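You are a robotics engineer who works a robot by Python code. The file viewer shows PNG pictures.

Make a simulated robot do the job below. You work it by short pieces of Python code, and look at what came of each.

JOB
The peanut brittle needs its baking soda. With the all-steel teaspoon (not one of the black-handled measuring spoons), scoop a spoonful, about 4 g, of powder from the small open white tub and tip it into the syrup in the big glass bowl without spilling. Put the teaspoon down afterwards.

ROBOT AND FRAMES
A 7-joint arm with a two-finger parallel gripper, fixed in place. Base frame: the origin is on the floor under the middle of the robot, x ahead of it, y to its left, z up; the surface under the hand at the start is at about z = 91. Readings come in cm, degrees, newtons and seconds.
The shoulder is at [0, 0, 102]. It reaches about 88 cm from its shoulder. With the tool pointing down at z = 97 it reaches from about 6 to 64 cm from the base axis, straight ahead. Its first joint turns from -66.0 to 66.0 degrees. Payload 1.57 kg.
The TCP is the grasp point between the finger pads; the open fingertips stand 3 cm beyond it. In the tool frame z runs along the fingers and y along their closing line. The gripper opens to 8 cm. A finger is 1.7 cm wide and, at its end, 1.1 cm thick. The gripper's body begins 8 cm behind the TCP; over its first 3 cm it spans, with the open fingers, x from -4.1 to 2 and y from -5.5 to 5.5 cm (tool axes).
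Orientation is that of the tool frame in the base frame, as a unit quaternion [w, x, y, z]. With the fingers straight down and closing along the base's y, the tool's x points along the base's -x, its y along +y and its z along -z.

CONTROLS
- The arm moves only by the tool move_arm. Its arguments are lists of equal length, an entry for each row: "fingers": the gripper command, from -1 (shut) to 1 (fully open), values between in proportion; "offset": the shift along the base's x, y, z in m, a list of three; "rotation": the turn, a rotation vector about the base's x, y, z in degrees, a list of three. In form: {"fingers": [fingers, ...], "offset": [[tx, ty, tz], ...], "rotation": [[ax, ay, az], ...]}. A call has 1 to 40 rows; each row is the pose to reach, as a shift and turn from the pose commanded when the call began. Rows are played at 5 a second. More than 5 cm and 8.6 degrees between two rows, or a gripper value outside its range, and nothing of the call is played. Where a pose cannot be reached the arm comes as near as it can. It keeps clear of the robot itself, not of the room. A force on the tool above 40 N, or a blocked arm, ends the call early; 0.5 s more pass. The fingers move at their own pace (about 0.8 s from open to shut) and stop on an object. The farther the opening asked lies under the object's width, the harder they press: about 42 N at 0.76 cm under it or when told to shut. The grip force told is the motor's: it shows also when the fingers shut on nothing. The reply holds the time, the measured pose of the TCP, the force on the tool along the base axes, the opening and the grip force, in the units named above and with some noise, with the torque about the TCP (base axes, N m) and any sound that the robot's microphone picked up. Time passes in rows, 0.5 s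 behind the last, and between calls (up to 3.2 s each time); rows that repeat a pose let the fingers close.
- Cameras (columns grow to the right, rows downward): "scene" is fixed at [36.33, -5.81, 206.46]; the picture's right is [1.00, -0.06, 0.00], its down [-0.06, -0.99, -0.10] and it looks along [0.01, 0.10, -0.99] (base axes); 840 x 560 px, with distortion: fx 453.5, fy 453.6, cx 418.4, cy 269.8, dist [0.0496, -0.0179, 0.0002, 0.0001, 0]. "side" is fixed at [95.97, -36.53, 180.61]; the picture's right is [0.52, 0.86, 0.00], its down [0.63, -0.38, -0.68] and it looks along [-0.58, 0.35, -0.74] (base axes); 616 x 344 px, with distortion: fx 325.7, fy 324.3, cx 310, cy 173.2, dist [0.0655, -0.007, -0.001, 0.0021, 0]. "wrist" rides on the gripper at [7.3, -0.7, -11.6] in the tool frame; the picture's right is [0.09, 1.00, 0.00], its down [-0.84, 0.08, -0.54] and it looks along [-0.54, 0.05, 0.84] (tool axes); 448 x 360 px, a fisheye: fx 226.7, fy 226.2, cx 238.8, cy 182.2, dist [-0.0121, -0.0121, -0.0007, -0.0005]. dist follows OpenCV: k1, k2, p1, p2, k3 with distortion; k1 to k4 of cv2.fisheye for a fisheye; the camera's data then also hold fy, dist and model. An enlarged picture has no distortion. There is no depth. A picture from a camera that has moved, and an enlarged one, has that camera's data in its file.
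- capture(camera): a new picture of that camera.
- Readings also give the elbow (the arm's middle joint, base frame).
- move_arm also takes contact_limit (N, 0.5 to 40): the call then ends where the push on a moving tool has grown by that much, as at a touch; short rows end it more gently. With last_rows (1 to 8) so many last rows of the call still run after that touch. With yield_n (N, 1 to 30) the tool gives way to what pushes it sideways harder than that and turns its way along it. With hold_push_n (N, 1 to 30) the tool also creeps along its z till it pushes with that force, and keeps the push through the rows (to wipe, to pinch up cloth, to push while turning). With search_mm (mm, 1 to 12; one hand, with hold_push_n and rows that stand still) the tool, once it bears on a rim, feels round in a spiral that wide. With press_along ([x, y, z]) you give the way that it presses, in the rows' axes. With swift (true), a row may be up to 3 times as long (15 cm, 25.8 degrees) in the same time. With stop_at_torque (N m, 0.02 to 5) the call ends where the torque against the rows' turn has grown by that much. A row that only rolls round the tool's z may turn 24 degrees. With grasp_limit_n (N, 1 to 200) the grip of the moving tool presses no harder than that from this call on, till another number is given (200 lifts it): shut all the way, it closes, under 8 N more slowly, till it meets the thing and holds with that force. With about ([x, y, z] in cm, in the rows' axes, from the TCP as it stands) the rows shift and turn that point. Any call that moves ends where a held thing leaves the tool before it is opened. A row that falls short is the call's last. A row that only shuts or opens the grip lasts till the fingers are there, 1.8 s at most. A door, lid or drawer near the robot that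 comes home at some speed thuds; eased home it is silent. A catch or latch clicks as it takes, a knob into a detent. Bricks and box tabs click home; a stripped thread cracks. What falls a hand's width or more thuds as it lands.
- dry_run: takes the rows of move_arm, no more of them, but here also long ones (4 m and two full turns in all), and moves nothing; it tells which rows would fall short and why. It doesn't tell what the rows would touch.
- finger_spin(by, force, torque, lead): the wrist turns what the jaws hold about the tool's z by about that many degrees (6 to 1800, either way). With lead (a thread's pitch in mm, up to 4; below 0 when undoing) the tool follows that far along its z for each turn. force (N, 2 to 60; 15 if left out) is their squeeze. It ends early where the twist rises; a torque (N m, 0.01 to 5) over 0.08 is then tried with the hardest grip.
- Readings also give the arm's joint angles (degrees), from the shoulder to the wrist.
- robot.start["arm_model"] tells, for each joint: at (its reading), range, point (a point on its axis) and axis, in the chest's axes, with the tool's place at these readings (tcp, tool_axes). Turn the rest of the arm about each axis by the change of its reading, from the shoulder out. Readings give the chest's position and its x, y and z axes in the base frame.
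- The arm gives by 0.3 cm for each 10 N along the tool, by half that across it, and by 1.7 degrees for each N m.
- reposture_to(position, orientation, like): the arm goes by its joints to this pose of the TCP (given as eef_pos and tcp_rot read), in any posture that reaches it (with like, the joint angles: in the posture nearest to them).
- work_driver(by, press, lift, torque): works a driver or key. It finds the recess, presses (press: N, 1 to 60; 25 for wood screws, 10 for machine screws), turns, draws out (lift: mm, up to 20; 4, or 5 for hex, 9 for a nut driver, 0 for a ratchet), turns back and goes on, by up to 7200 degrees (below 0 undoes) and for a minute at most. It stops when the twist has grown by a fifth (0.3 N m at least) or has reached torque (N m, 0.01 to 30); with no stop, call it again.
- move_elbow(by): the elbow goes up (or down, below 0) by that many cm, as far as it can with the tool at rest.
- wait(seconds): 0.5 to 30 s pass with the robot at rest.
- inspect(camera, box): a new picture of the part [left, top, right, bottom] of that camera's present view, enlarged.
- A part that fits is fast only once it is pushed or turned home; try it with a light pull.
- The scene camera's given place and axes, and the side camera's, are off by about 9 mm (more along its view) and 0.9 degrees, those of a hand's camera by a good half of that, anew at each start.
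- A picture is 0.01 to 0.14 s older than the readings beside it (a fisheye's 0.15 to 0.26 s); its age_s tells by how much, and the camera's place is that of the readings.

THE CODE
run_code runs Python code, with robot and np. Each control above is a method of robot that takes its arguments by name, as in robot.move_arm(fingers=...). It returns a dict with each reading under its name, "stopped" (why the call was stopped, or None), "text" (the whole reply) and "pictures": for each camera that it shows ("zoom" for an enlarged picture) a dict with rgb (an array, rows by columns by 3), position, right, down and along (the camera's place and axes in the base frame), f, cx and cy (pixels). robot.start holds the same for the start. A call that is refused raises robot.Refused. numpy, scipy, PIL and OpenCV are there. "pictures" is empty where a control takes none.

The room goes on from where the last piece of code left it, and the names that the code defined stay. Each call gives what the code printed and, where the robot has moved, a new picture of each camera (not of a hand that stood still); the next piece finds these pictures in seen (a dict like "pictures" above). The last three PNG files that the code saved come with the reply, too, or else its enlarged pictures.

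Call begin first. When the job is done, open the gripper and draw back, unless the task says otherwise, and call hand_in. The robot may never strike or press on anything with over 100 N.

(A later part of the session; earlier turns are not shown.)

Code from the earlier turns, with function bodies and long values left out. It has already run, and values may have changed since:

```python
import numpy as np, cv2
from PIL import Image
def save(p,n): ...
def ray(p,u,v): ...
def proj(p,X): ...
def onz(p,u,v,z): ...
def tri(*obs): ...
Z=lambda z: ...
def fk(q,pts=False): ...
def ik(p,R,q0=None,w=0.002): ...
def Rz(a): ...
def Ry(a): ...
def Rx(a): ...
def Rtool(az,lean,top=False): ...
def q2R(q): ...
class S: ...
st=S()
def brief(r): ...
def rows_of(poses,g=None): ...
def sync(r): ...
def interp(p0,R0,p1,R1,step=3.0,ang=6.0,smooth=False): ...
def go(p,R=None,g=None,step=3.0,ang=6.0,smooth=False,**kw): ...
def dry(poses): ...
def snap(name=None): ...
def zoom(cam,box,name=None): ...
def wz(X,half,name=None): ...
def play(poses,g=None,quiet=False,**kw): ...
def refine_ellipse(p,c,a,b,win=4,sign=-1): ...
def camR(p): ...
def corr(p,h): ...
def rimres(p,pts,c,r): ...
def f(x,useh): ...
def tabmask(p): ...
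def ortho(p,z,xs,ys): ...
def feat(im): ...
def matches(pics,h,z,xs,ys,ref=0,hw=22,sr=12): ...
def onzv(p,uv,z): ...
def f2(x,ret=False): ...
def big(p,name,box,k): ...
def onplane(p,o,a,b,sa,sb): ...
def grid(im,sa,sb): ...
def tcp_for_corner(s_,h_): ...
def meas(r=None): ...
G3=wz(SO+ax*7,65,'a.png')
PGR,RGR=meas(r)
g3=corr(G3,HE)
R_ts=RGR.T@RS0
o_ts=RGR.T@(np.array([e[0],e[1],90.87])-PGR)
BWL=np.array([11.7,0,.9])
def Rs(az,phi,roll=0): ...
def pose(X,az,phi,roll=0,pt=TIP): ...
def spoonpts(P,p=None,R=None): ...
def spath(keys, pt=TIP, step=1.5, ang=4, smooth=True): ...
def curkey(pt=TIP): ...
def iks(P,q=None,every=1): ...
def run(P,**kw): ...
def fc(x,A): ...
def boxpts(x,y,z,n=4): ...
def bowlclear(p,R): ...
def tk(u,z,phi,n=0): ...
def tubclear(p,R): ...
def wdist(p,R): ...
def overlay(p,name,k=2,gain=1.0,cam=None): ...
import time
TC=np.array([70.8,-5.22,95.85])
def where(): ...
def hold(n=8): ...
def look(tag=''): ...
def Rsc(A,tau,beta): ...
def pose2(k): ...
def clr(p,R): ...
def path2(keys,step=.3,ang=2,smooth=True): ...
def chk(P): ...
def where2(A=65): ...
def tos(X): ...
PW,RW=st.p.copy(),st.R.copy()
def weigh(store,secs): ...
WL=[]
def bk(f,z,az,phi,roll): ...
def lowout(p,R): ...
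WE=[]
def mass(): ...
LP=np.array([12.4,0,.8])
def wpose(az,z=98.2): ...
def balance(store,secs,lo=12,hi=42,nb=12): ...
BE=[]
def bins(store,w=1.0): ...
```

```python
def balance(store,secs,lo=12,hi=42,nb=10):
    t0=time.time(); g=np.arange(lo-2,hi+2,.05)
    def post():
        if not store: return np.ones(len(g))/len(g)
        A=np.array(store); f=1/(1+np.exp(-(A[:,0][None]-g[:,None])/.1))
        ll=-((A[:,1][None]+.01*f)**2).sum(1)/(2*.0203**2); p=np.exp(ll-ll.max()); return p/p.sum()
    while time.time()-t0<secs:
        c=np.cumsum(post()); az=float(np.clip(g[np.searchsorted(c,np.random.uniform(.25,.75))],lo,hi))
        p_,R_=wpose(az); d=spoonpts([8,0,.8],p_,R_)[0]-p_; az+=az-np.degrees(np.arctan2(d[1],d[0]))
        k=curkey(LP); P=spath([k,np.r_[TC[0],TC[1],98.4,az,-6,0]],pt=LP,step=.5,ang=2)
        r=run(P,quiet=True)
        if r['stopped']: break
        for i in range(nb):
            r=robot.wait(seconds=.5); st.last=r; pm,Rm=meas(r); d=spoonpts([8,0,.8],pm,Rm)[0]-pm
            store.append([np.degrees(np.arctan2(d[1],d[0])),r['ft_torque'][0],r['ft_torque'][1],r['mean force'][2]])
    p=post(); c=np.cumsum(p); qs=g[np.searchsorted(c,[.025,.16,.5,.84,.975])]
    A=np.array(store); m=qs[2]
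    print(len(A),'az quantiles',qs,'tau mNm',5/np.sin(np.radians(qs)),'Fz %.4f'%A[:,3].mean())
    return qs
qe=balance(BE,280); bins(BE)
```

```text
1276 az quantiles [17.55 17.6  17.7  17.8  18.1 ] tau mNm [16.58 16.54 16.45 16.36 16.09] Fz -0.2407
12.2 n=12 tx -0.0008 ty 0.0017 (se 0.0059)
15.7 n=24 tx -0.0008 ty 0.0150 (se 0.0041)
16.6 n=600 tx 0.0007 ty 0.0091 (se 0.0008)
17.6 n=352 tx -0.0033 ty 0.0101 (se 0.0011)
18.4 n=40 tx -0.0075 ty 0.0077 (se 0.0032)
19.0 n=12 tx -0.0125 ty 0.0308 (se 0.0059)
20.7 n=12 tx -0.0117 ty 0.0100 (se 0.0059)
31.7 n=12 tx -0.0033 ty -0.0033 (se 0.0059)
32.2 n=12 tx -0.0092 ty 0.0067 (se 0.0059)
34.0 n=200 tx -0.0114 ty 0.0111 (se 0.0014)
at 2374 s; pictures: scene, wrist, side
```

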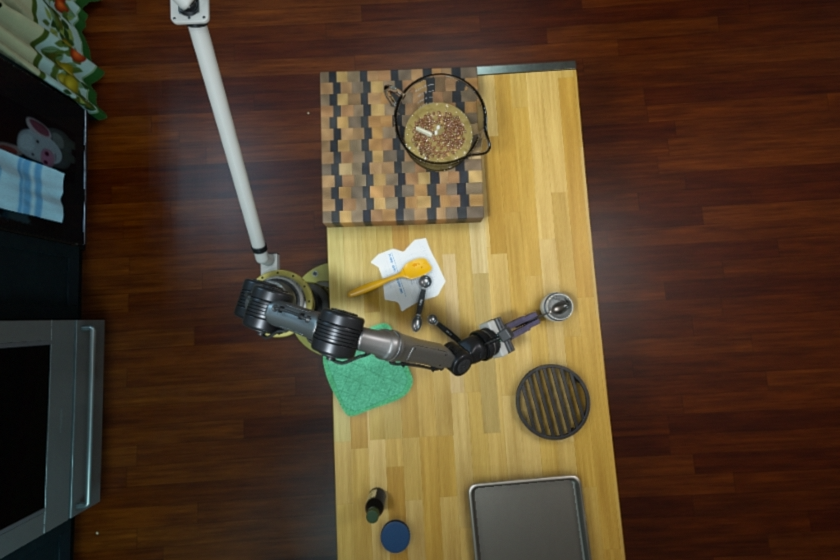

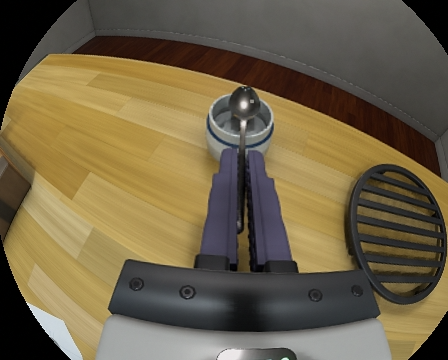

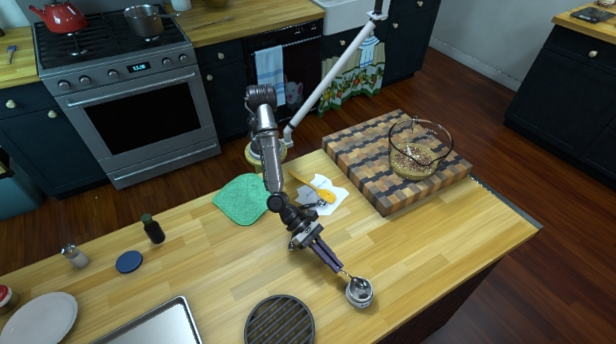

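```python
def balance2(store,secs,X,lo,hi,axis,nb=10,dsag=0):
    # axis 0: tx goes 0 -> -0.01 with heading; axis 1: ty goes 0.01 -> 0
    t0=time.time(); g=np.arange(lo-2,hi+2,.05)
    def post():
        if not store: return np.ones(len(g))/len(g)
        A=np.array(store); f=1/(1+np.exp(-(A[:,0][None]-g[:,None])/.1))
        mu=-.01*f if axis==0 else (.01*axis-.01*f)
        ll=-((A[:,1+min(axis,1)][None]-mu)**2).sum(1)/(2*.0203**2); p=np.exp(ll-ll.max()); return p/p.sum()
    while time.time()-t0<secs:
        c=np.cumsum(post()); az=float(np.clip(g[np.searchsorted(c,np.random.uniform(.2,.8))],lo,hi))
        k=curkey(LP); P=spath([k,np.r_[X,az,-6,0]],pt=LP,step=.5,ang=2)
        r=run(P,quiet=True)
        if r['stopped']: break
        for i in range(nb):
            r=robot.wait(seconds=.5); st.last=r; pm,Rm=meas(r); d=(Rm@R_ts)[:,0]
            store.append([np.degrees(np.arctan2(d[1],d[0])),r['ft_torque'][0],r['ft_torque'][1],r['mean force'][2]])
    p=post(); c=np.cumsum(p); qs=g[np.searchsorted(c,[.025,.16,.5,.84,.975])]
    A=np.array(store); print(len(A),'heading quantiles',qs,'Fz %.4f'%A[:,3].mean())
    return qs
p_,R_=wpose(19); d=spoonpts([8,0,.8],p_,R_)[0]-p_; print('offset',19-np.degrees(np.arctan2(d[1],d[0])))
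P=spath([curkey(LP),np.r_[TC[0],TC[1],104,25,-6,0],np.r_[58,4,106,70,-6,0]],pt=LP,step=2,ang=5); print(dry(P[:40])); run(P)
BE2=[]; qe2=balance2(BE2,260,[58,4,106],62,76,1); bins(BE2)
```

```text
offset 1.7736057709620603
every row is in reach
t 2378.4 pos [ 54.63  -4.94 106.91] cmd [ 54.59  -4.9  106.83] angerr 0.38 F [0.4, -0.1, 0.1] T [-0.01, 0.0, -0.02] w 0.61 gf 41.6 q [25.9, 36.9, 8.1, 71.9, 62.2, 82.4, 63.5] stop None
330 heading quantiles [70.1  70.2  70.3  70.45 71.  ] Fz -0.2414
67.7 n=10 tx -0.0090 ty 0.0090 (se 0.0064)
68.1 n=20 tx -0.0065 ty 0.0110 (se 0.0045)
69.9 n=169 tx -0.0075 ty 0.0113 (se 0.0016)
70.3 n=81 tx -0.0086 ty 0.0035 (se 0.0023)
71.1 n=50 tx -0.0156 ty 0.0022 (se 0.0029)
at 2563 s; pictures: scene, wrist, side
```

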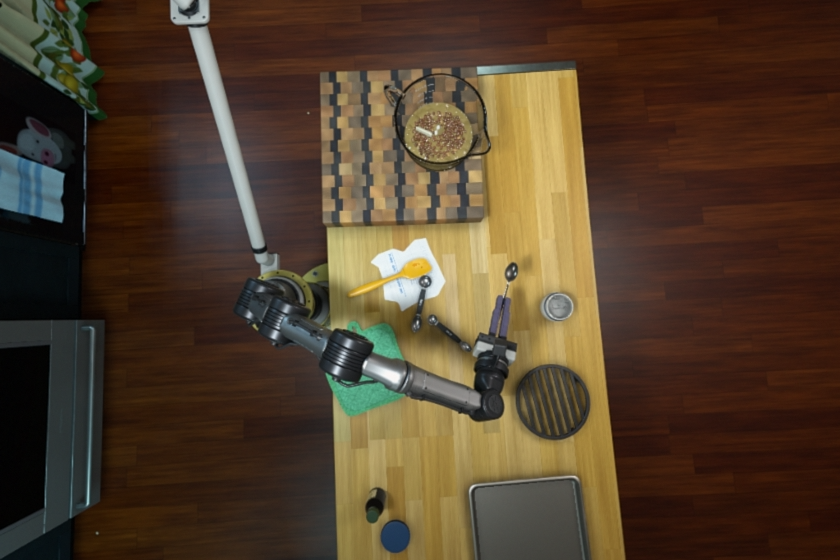

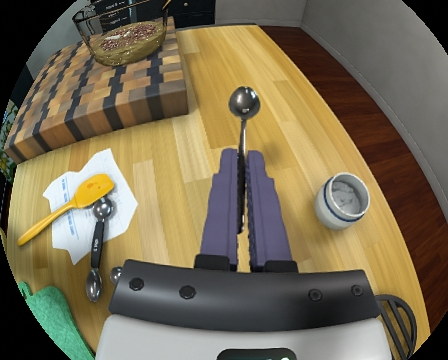

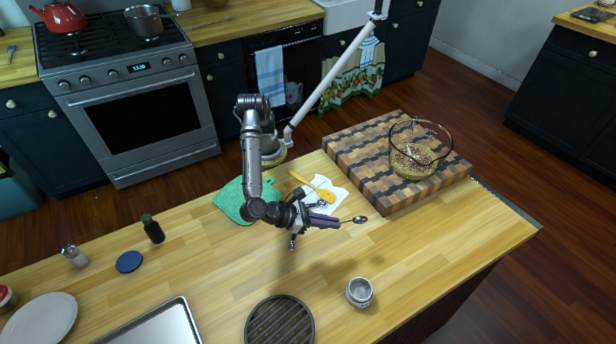

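```python
def fixedzoom(): return zoom('wrist',[200,60,290,160])
Zs=fixedzoom()
# bring the picture from the moment of the grasp into the same pixel frame
s_=Zs['f']/G3['f']; Mx=np.array([[s_,0,Zs['cx']-s_*G3['cx']],[0,s_,Zs['cy']-s_*G3['cy']]])
g3w=cv2.warpAffine(G3['rgb'],Mx,(448,448),flags=cv2.INTER_CUBIC)
Image.fromarray(np.hstack([g3w,Zs['rgb']])).resize((1792,896),Image.LANCZOS).save('a.png')
camT=dict(g3); camT.update(f=Zs['f'],cx=Zs['cx'],cy=Zs['cy'])
PIV=np.array([4.7,0,.55])
for a in (0,3,4,5,6,7):
    Q=np.array([[14.03,0,.86],[9.45,0,1.2]]); Q=(Q-PIV)@Ry(a).T+PIV
    print(a,(proj(camT,spoonpts(Q,PGR,RGR))*2).ravel())
Tz=zoom('scene',[535,288,583,324],'b.png'); Ts=zoom('side',[335,268,385,308],'c.png')
```

```text
0 [444.82 228.46 430.21 527.8 ]
3 [440.32 262.61 427.92 541.65]
4 [438.85 274.01 427.15 546.43]
5 [437.39 285.42 426.39 551.28]
6 [435.94 296.84 425.62 556.2 ]
7 [434.5  308.26 424.86 561.2 ]
at 2563 s; pictures: a.png, b.png, c.png
```

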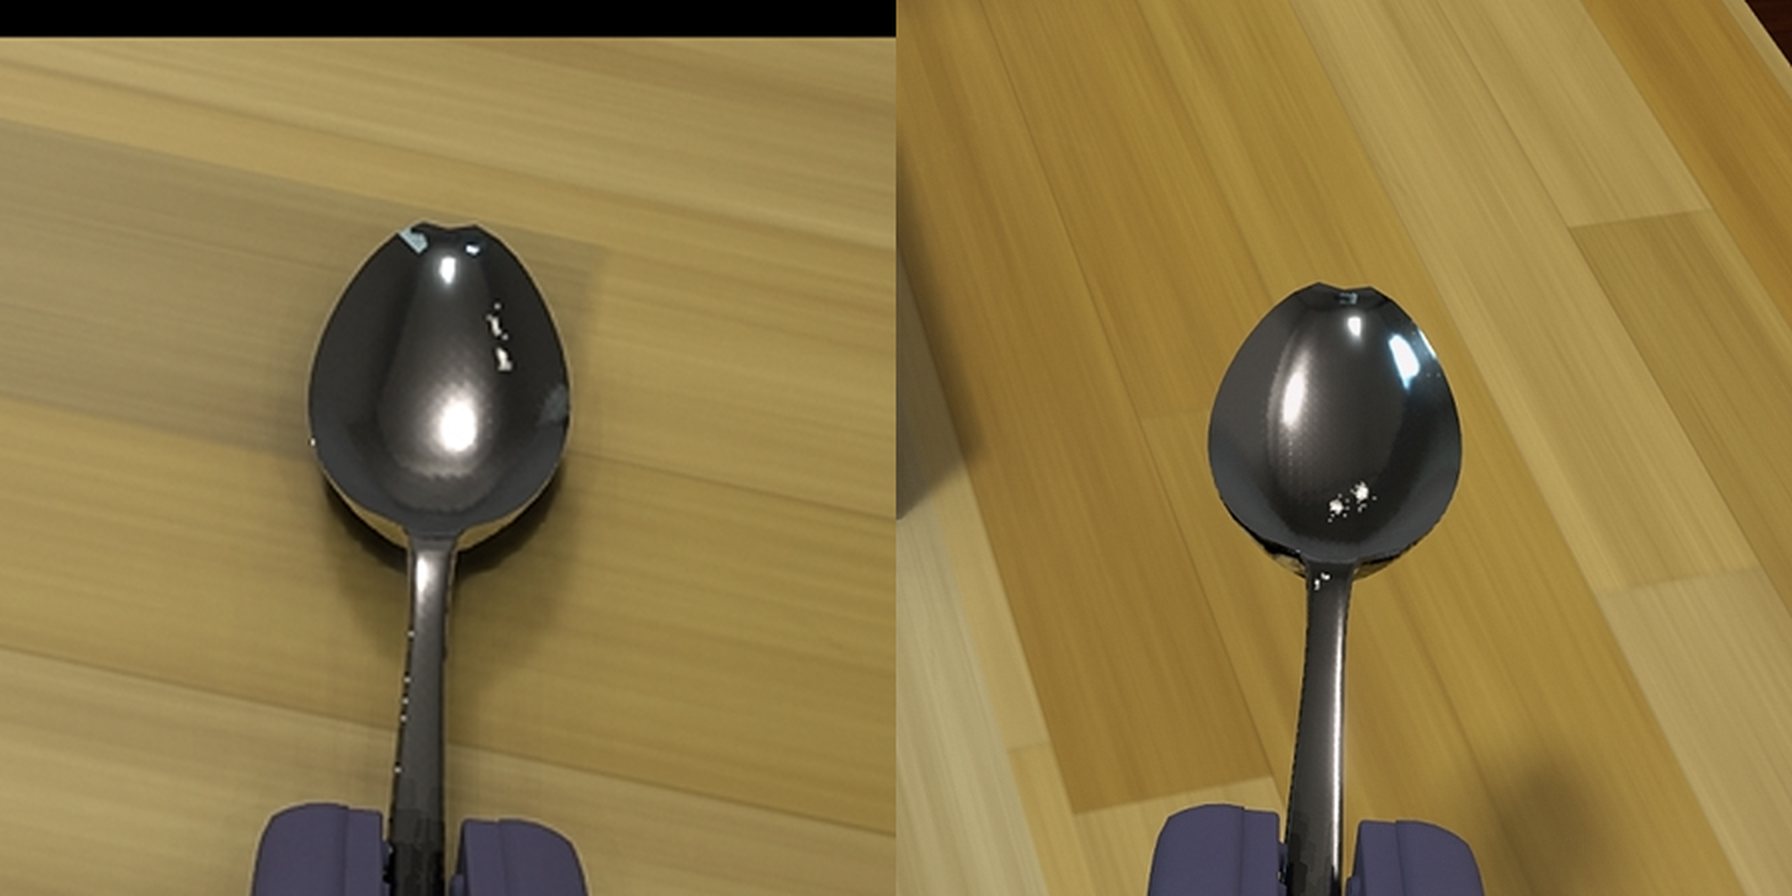

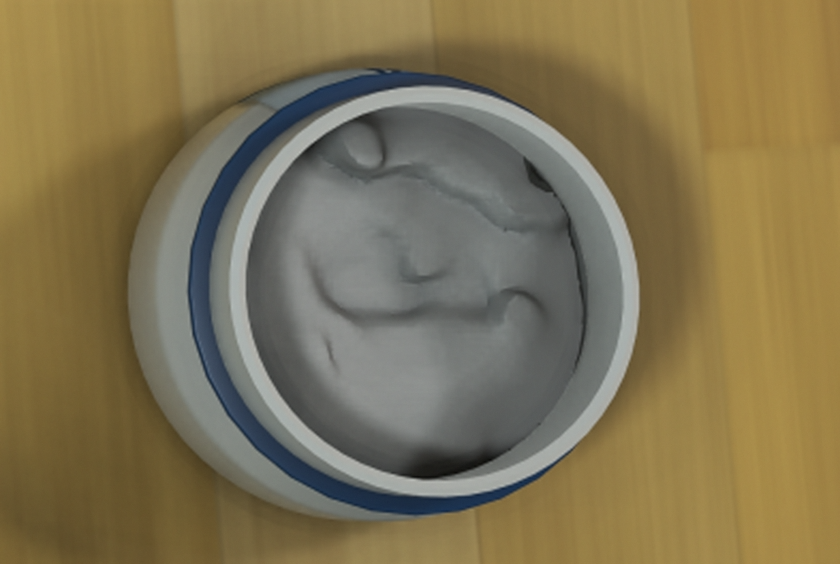

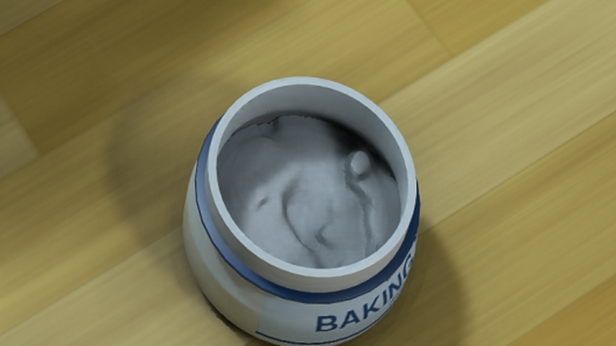

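```python
R_ts0,o_ts0=R_ts.copy(),o_ts.copy()
def setsag(a):
    global R_ts,o_ts
    R_ts=R_ts0@Ry(a); o_ts=o_ts0+R_ts0@(PIV-Ry(a)@PIV)
setsag(5.3)
k=curkey(); print(k)
P=spath([k,np.r_[TC[0]+.5,TC[1]+.3,103,45,15,0]],step=2,ang=5); run(P)
KA=[(.6,-.2,103,45,15,0),(.6,-.4,98,58,38,-14),(.5,-.6,95.5,65,52,-20),(.35,-.6,94.0,65,57,-21)]
P=path2(KA,step=.6,ang=3.5); chk(P); print(dry(P[:40])); r=run(P); where2()
A2=wz(spoonpts(BWL)[0],45); overlay(A2,'a.png',gain=1.6); sv=zoom('side',[335,262,385,305],'b.png')
```

```text
[ 58.57   5.59 105.37  70.3   -0.7   -0.  ]
t 2565.6 pos [ 63.87 -12.21 107.33] cmd [ 63.83 -12.17 107.44] angerr 0.28 F [1.1, 0.0, -1.3] T [0.0, 0.01, 0.01] w 0.61 gf 41.8 q [24.0, 46.0, 0.4, 54.7, 46.8, 67.4, 96.3] stop None
25 rows; min clear [ 0.86  1.52 93.95  4.69] max wrist 63.8
every row is in reach
t 2570.9 pos [ 65.97  -7.42 103.47] cmd [ 65.89  -7.32 103.59] angerr 0.13 F [0.5, 0.4, 0.1] T [-0.02, 0.03, 0.01] w 0.61 gf 41.8 q [5.0, 52.5, -3.3, 44.0, -4.5, 69.3, 121.8] stop None
tip t 0.28 l -0.70 z 93.86 [ 0.8   1.4  93.82  4.56 63.77]
at 2571 s; pictures: scene, wrist, side, a.png, b.png
```

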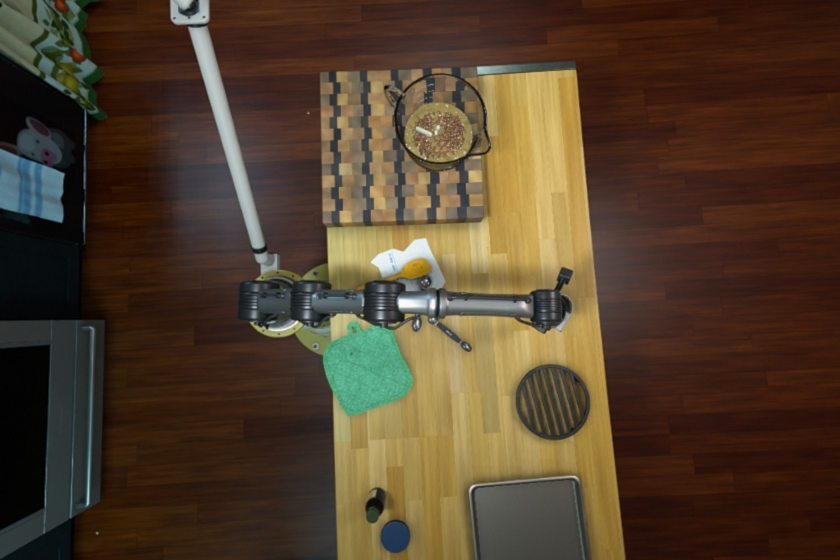

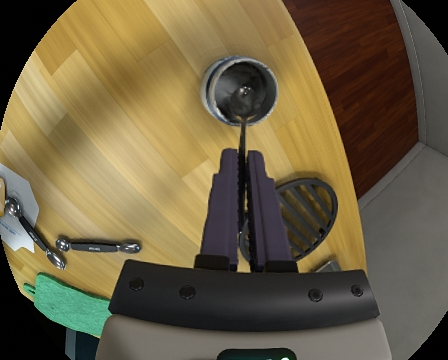

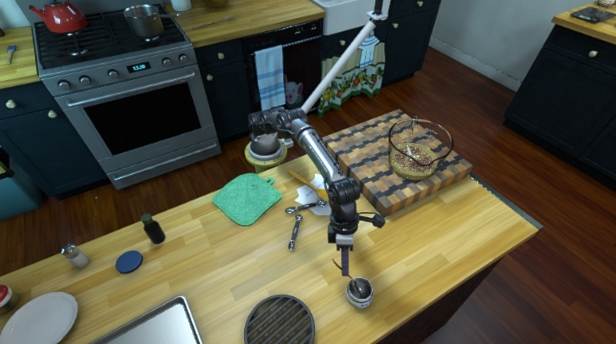

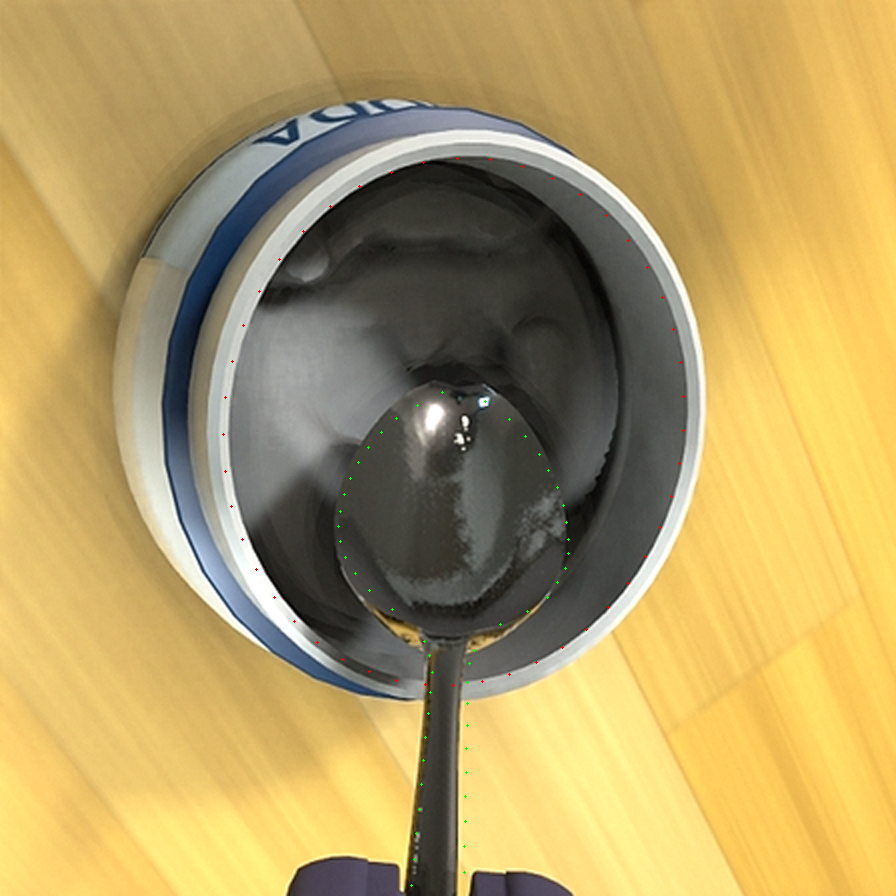

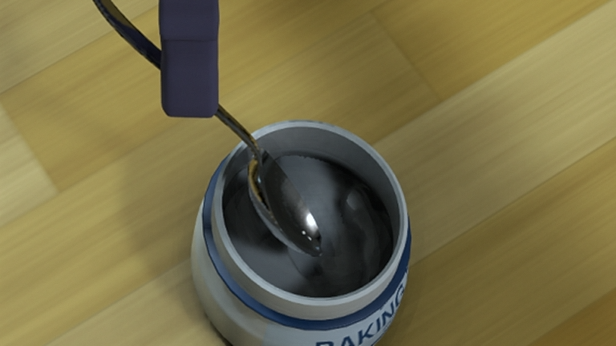

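```python
K2=[KA[-1],(.6,-.55,92.8,65,55,-20),(1.0,-.5,92.0,65,52,-19),(1.5,-.45,91.9,65,49,-18),(2.1,-.4,91.9,65,44,-16),(2.55,-.35,91.95,65,40,-14)]
P=path2(K2,step=.2,ang=1.4); chk(P)
r=run(P,contact_limit=3); where2()
A4=wz(spoonpts(BWL)[0],45); overlay(A4,'c.png',gain=1.6)
if not r['stopped']:
    K3=[K2[-1],(2.5,-.35,92.6,65,35.5,-14),(2.35,-.35,93.3,65,30.5,-14),(2.25,-.35,94.1,62,23.5,-14)]
    P=path2(K3,step=.22,ang=1.4); chk(P)
    r=run(P,contact_limit=3); where2(62)
    A5=wz(spoonpts(BWL)[0],45); overlay(A5,'a.png',gain=1.3); sv=zoom('side',[335,262,385,305],'b.png')
```

```text
32 rows; min clear [ 0.34  0.55 91.86  1.67] max wrist 63.7
t 2577.6 pos [ 66.65  -8.44 100.18] cmd [ 66.52  -8.44 100.14] angerr 0.43 F [0.1, -0.6, -0.5] T [-0.02, 0.0, -0.02] w 0.61 gf 41.5 q [12.4, 54.7, -1.4, 44.2, 17.6, 66.6, 106.9] stop None
tip t 2.54 l -0.51 z 91.96 [ 0.42  0.55 91.92  1.67 63.48]
20 rows; min clear [ 0.34  0.56 91.92  1.67] max wrist 63.4
t 2583.3 pos [ 65.5 -10.5  99.8] cmd [ 65.27 -10.26  99.88] angerr 0.35 F [-0.7, 0.1, 0.0] T [0.0, 0.03, 0.02] w 0.61 gf 42.1 q [19.6, 47.7, 4.7, 55.6, 40.1, 58.6, 91.8] stop None
tip t 2.18 l -0.69 z 94.08 [ 0.58  0.59 93.94  2.58 60.61]
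at 2583 s; pictures: scene, wrist, side, c.png, a.png, b.png
```

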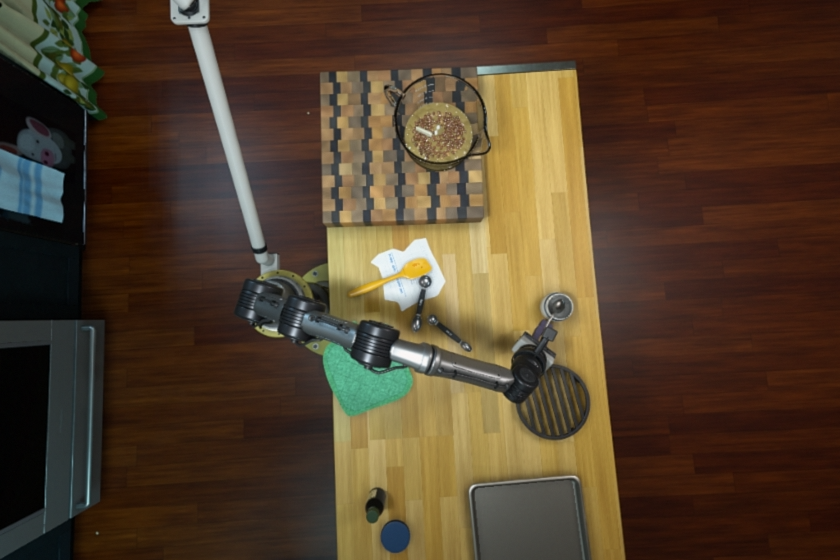

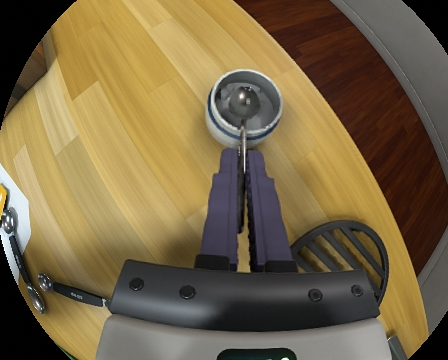

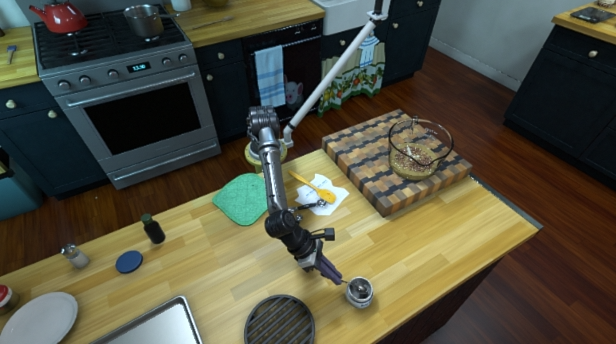

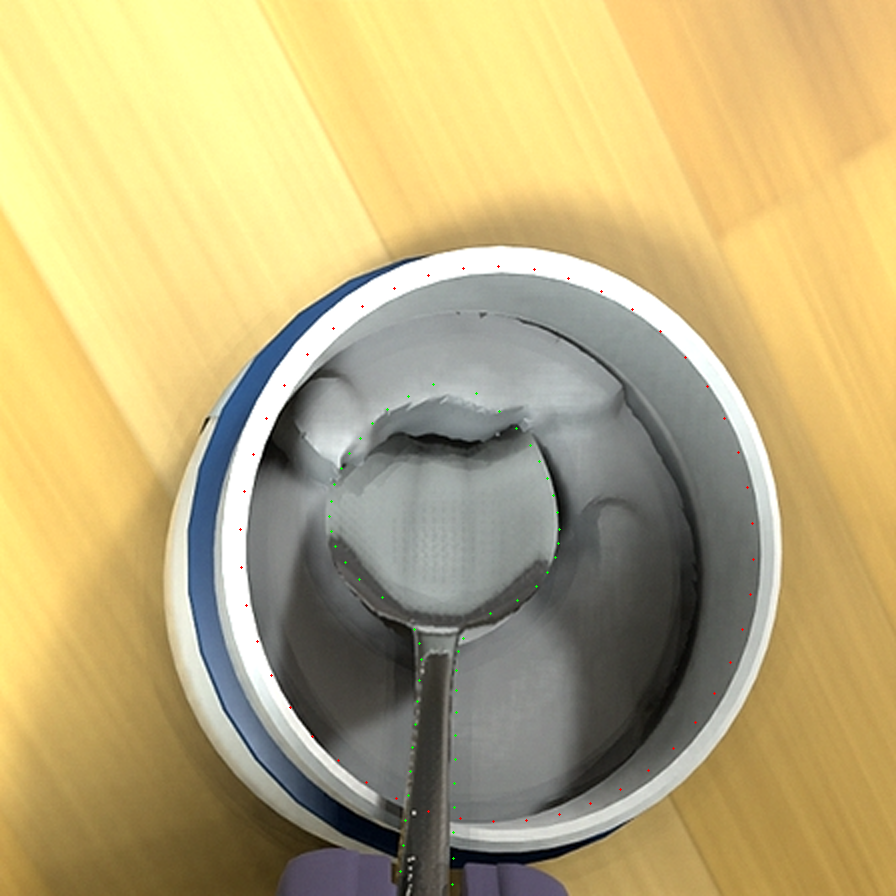

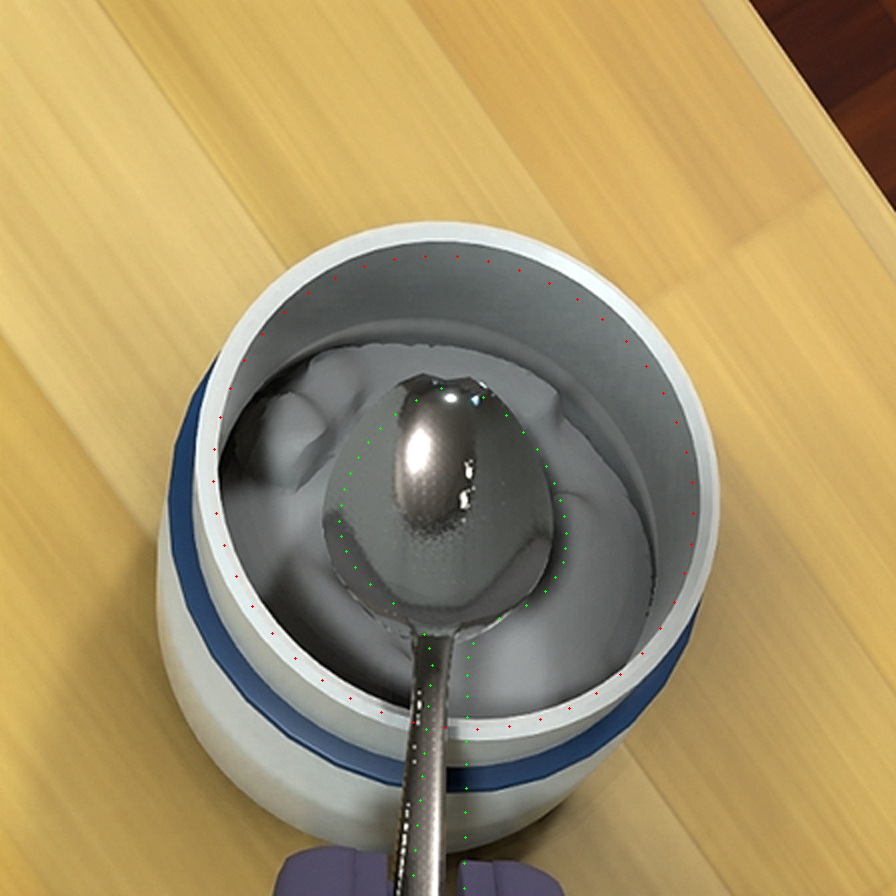

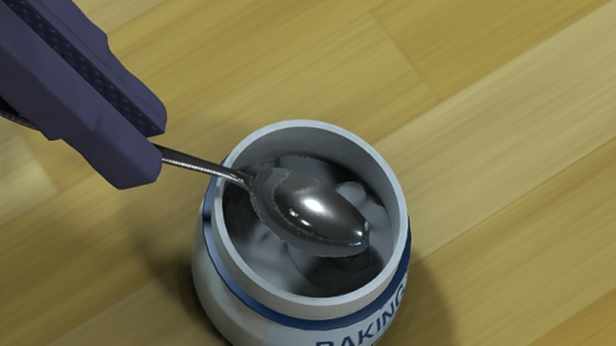

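```python
A_=72
K0=[K3[-1],(1.2,-.5,94.6,68,42,-17),(0,-.6,94.4,A_,60,-20),(-.8,-.6,94.0,A_,70,-22)]
K1=[K0[-1],(-.8,-.6,92.6,A_,70,-22),(-.7,-.6,91.65,A_,70,-22)]
K2=[K1[-1],(0,-.5,91.6,A_,64,-20),(.7,-.4,91.6,A_,57,-18),(1.45,-.3,91.6,A_,51,-16),(2.15,-.25,91.62,A_,45.5,-15),(2.7,-.2,91.7,A_,41,-14)]
for K in (K0,K1,K2):
    chk(path2(K,step=.25,ang=2))
    for k in K: print('  ',k,clr(*pose2(k)))
print(dry(path2(K0+K1[1:]+K2[1:],step=.5,ang=4,smooth=False)))
```

```text
39 rows; min clear [ 0.43  0.61 93.94  2.67] max wrist 64.9
   (2.25, -0.35, 94.1, 62, 23.5, -14) [ 0.61  0.6  93.97  2.66 60.43]
   (1.2, -0.5, 94.6, 68, 42, -17) [ 1.14  1.55 94.55  4.57 63.51]
   (0, -0.6, 94.4, 72, 60, -20) [ 0.89  1.37 94.36  5.28 64.85]
   (-0.8, -0.6, 94.0, 72, 70, -22) [ 0.43  0.95 93.94  5.1  64.89]
15 rows; min clear [ 0.19  0.95 91.59  2.84] max wrist 64.9
   (-0.8, -0.6, 94.0, 72, 70, -22) [ 0.43  0.95 93.94  5.1  64.89]
   (-0.8, -0.6, 92.6, 72, 70, -22) [ 0.19  0.97 92.54  3.75 64.41]
   (-0.7, -0.6, 91.65, 72, 70, -22) [ 0.28  1.31 91.59  2.84 64.13]
24 rows; min clear [ 0.25  0.32 91.56  1.49] max wrist 64.7
   (-0.7, -0.6, 91.65, 72, 70, -22) [ 0.28  1.31 91.59  2.84 64.13]
   (0, -0.5, 91.6, 72, 64, -20) [ 0.53  1.78 91.55  2.71 64.35]
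   (0.7, -0.4, 91.6, 72, 57, -18) [ 0.51  1.94 91.56  2.51 64.44]
   (1.45, -0.3, 91.6, 72, 51, -16) [ 0.48  1.52 91.56  2.22 64.69]
   (2.15, -0.25, 91.62, 72, 45.5, -15) [ 0.36  0.83 91.58  1.83 64.57]
   (2.7, -0.2, 91.7, 72, 41, -14) [ 0.25  0.32 91.66  1.49 64.58]
every row is in reach
at 2583 s; pictures: scene, wrist, side
```

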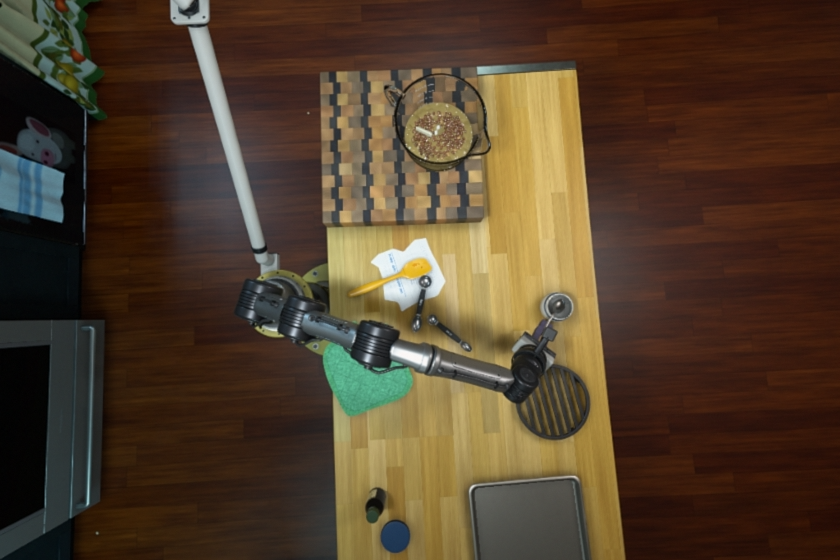

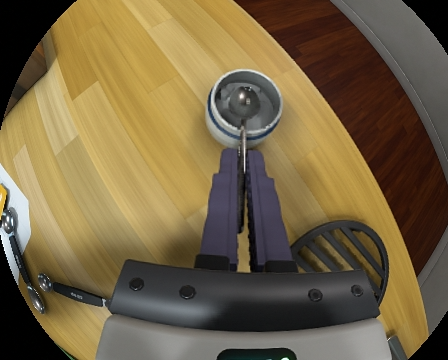

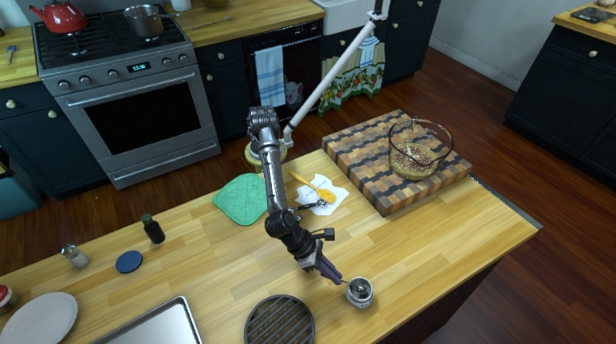

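```python
K0[-1]=(-.6,-.65,94.0,A_,70,-22)
K1=[K0[-1],(-.6,-.65,92.6,A_,70,-22),(-.55,-.65,91.65,A_,70,-22)]
K2[0]=K1[-1]; K2[-1]=(2.65,-.2,91.72,A_,41.5,-14)
r=run(path2(K0,step=.3,ang=2.5)); where2(A_)
for K,sp in ((K1,.2),(K2,.2)):
    if r['stopped']: break
    P=path2(K,step=sp,ang=1.5); chk(P); r=run(P,contact_limit=3); where2(A_)
A4=wz(spoonpts(BWL)[0],45); overlay(A4,'a.png',gain=1.6); sv=zoom('side',[335,262,385,305],'b.png')
```

```text
t 2589.7 pos [ 66.71  -6.71 104.27] cmd [ 66.47  -6.58 104.25] angerr 0.26 F [0.8, -0.4, 0.7] T [0.01, 0.02, -0.01] w 0.61 gf 41.7 q [0.6, 57.6, -5.0, 35.4, -16.0, 76.9, 118.2] stop None
tip t -0.62 l -0.95 z 94.04 [ 0.65  0.92 93.98  5.05 65.14]
19 rows; min clear [ 0.39  1.13 91.59  2.8 ] max wrist 65.0
t 2593.7 pos [ 66.64  -6.72 101.83] cmd [ 66.49  -6.54 101.9 ] angerr 0.37 F [0.4, 0.0, 0.8] T [0.02, -0.01, 0.0] w 0.61 gf 42.7 q [0.6, 55.7, -2.5, 40.2, -16.3, 71.7, 119.8] stop None
tip t -0.64 l -0.90 z 91.61 [ 0.43  1.23 91.55  2.68 64.22]
32 rows; min clear [ 0.29  0.37 91.55  1.56] max wrist 64.7
t 2600.4 pos [67.04 -8.62 99.86] cmd [ 66.9   -8.59 100.09] angerr 0.37 F [0.2, -0.7, 0.2] T [0.0, -0.01, -0.04] w 0.61 gf 41.9 q [12.8, 59.4, -2.7, 36.4, 17.7, 73.2, 101.1] stop None
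tip t 2.64 l -0.41 z 91.49 [ 0.16  0.3  91.45  1.31 64.61]
at 2602 s; pictures: scene, wrist, side, a.png, b.png
```

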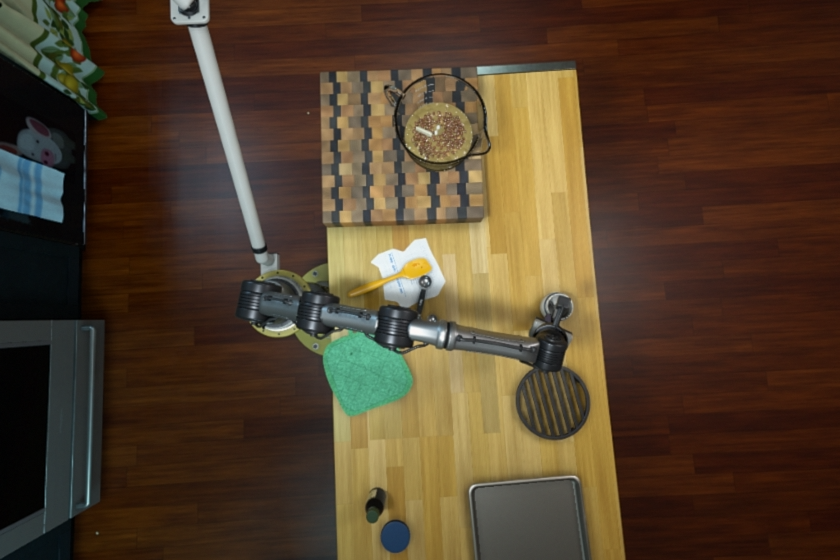

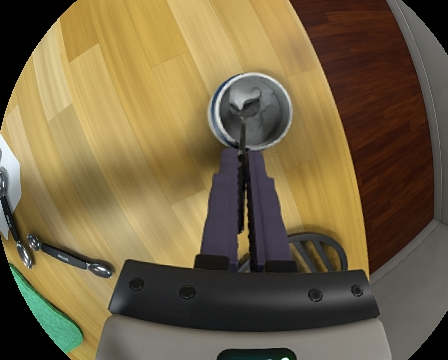

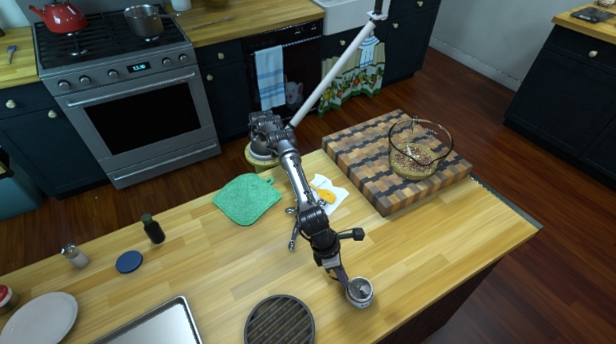

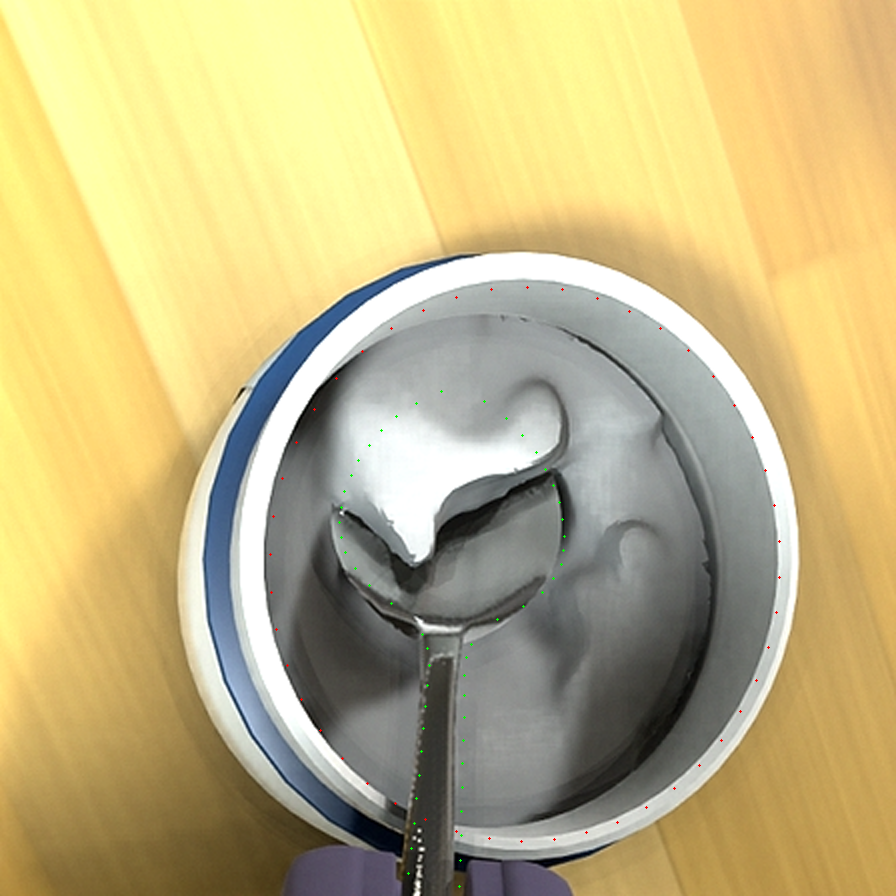

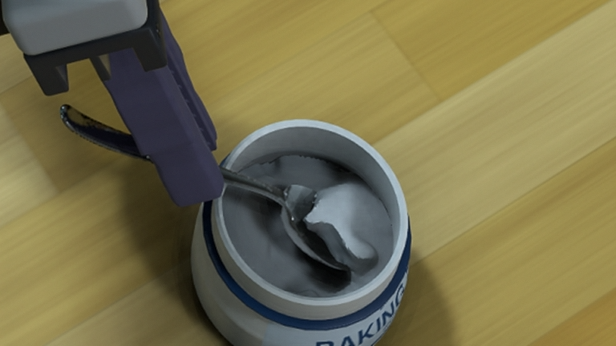

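```python
K3=[K2[-1],(2.55,-.25,92.6,A_,35.5,-14),(2.35,-.3,93.3,70,30.5,-14),(2.25,-.3,94.1,66,23.5,-14)]
P=path2(K3,step=.22,ang=1.4); chk(P); r=run(P,contact_limit=3); where2(66)
if not r['stopped']:
    K4=[K3[-1],(2.15,-.3,95.1,60,13.5,-14),(2.0,-.3,96.1,54,4,-14),(1.85,-.3,97.2,48,-1,-12),(1.5,-.2,98.4,40,-3,-8)]
    P=path2(K4,step=.25,ang=1.8); chk(P); r=run(P); where2(40)
    L5=look()
```

```text
22 rows; min clear [ 0.3   0.38 91.69  1.57] max wrist 64.6
t 2610.2 pos [ 65.74 -10.73  99.8 ] cmd [ 65.59 -10.62  99.88] angerr 0.15 F [0.1, 0.3, 0.6] T [-0.02, 0.03, 0.0] w 0.61 gf 42.2 q [20.1, 51.0, 4.1, 49.8, 39.3, 63.9, 90.4] stop None
tip t 2.21 l -0.46 z 94.01 [ 0.53  0.63 93.88  2.58 61.87]
35 rows; min clear [ 0.6   0.6  93.97  2.67] max wrist 61.6
t 2617.5 pos [ 62.62 -10.27  99.22] cmd [ 62.44 -10.25  99.41] angerr 0.34 F [-0.7, 0.5, -0.4] T [-0.01, 0.03, 0.01] w 0.61 gf 41.8 q [24.6, 35.7, 15.5, 80.7, 89.5, 48.9, 56.7] stop None
tip t 1.63 l -0.29 z 98.17 [ 1.74  2.56 97.12  3.98 50.98]
at 2618 s; pictures: scene, wrist, side, a.png, b.png, c.png
```

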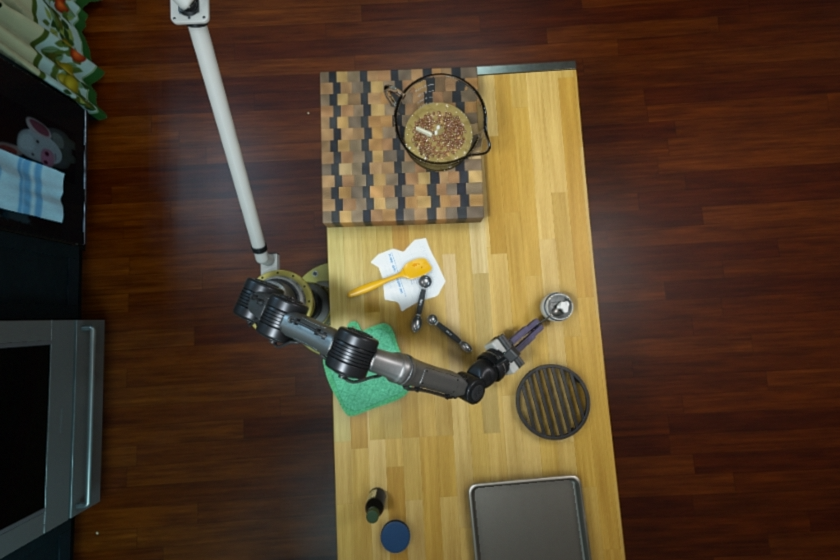

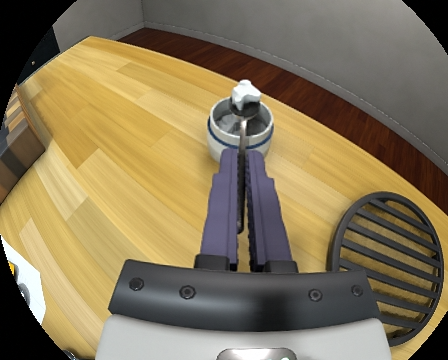

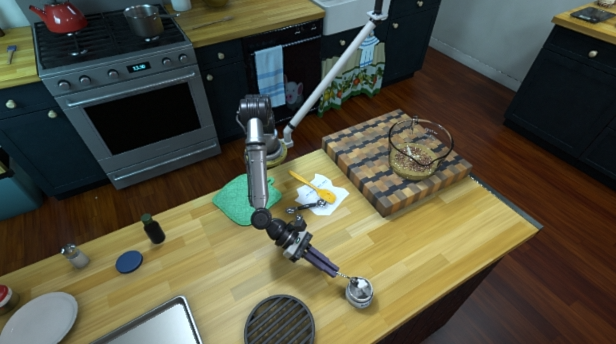

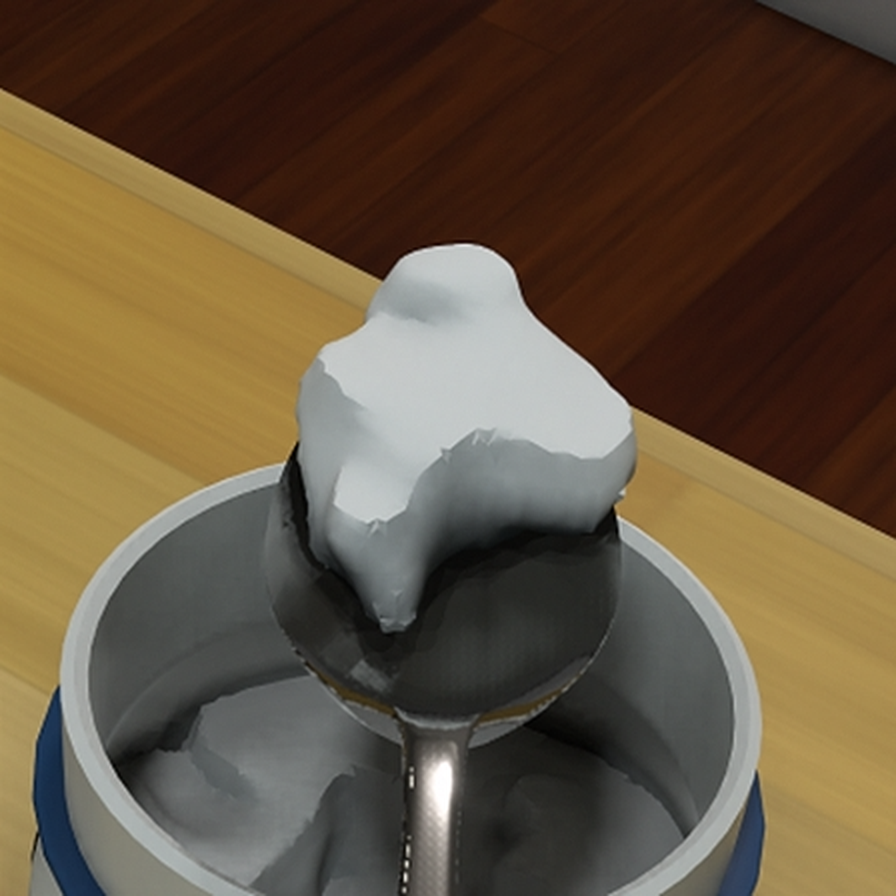

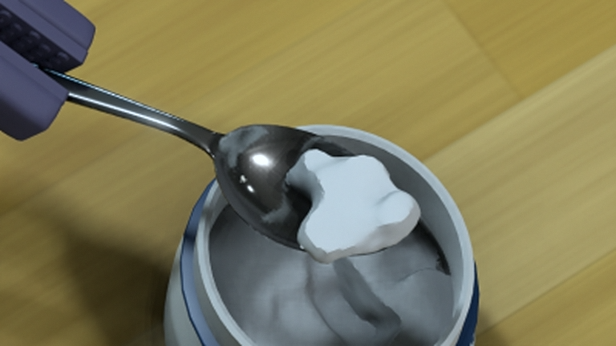

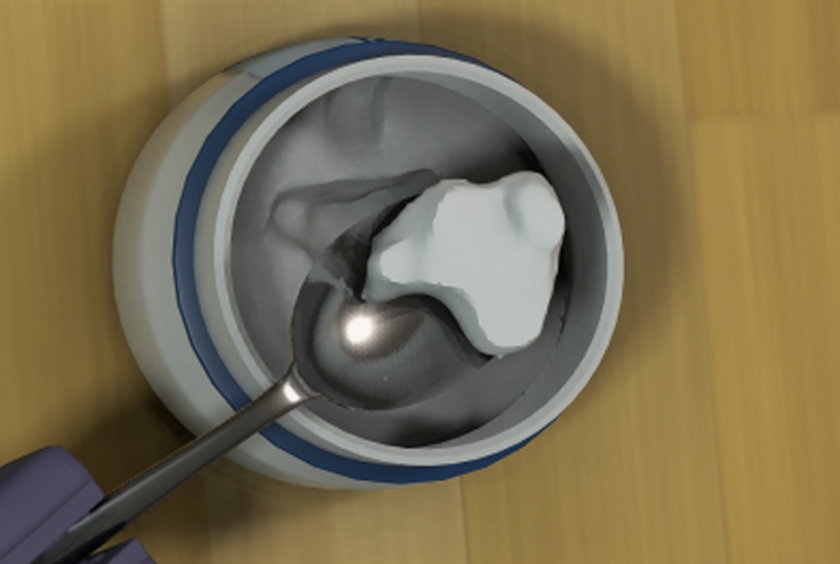

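```python
def balance2(store,secs,X,lo,hi,axis,nb=10,phi=-0.7):
    t0=time.time(); g=np.arange(lo-2,hi+2,.05)
    def post():
        if not store: return np.ones(len(g))/len(g)
        A=np.array(store); f=1/(1+np.exp(-(A[:,0][None]-g[:,None])/.12))
        mu=-.01*f if axis==0 else (.01*axis-.01*f)
        ll=-((A[:,1+min(axis,1)][None]-mu)**2).sum(1)/(2*.0203**2); p=np.exp(ll-ll.max()); return p/p.sum()
    while time.time()-t0<secs:
        c=np.cumsum(post()); az=float(np.clip(g[np.searchsorted(c,np.random.uniform(.2,.8))],lo,hi))
        k=curkey(LP); P=spath([k,np.r_[X,az,phi,0]],pt=LP,step=.5,ang=2)
        r=run(P,quiet=True)
        if r['stopped']: break
        for i in range(nb):
            r=robot.wait(seconds=.5); st.last=r; pm,Rm=meas(r); d=(Rm@R_ts)[:,0]
            store.append([np.degrees(np.arctan2(d[1],d[0])),r['ft_torque'][0],r['ft_torque'][1],r['mean force'][2]])
    p=post(); c=np.cumsum(p); qs=g[np.searchsorted(c,[.025,.16,.5,.84,.975])]
    A=np.array(store); print(len(A),'heading quantiles',qs,'Fz %.4f'%A[:,3].mean())
    tau=15/np.cos(np.radians(qs+.11)) if axis==2 else 5/np.sin(np.radians(qs+.11))
    print('tau',tau,'grams',(tau-14.92)/.95)
    return qs
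pm5,Rm5=meas()
XW=[TC[0]-.3,TC[1]-.15,98.4]
B2_=[]; q2=balance2(B2_,270,XW,16,42,2); bins(B2_)
```

```text
270 heading quantiles [27.3  27.45 27.6  27.65 27.75] Fz -0.2595
tau [16.9  16.92 16.94 16.95 16.97] grams [2.08 2.11 2.13 2.14 2.15]
19.2 n=10 tx -0.0070 ty 0.0230 (se 0.0064)
24.5 n=10 tx -0.0080 ty 0.0360 (se 0.0064)
27.7 n=222 tx -0.0116 ty 0.0141 (se 0.0014)
28.3 n=18 tx -0.0106 ty 0.0094 (se 0.0048)
36.7 n=10 tx -0.0100 ty 0.0070 (se 0.0064)
at 2772 s; pictures: scene, wrist, side
```

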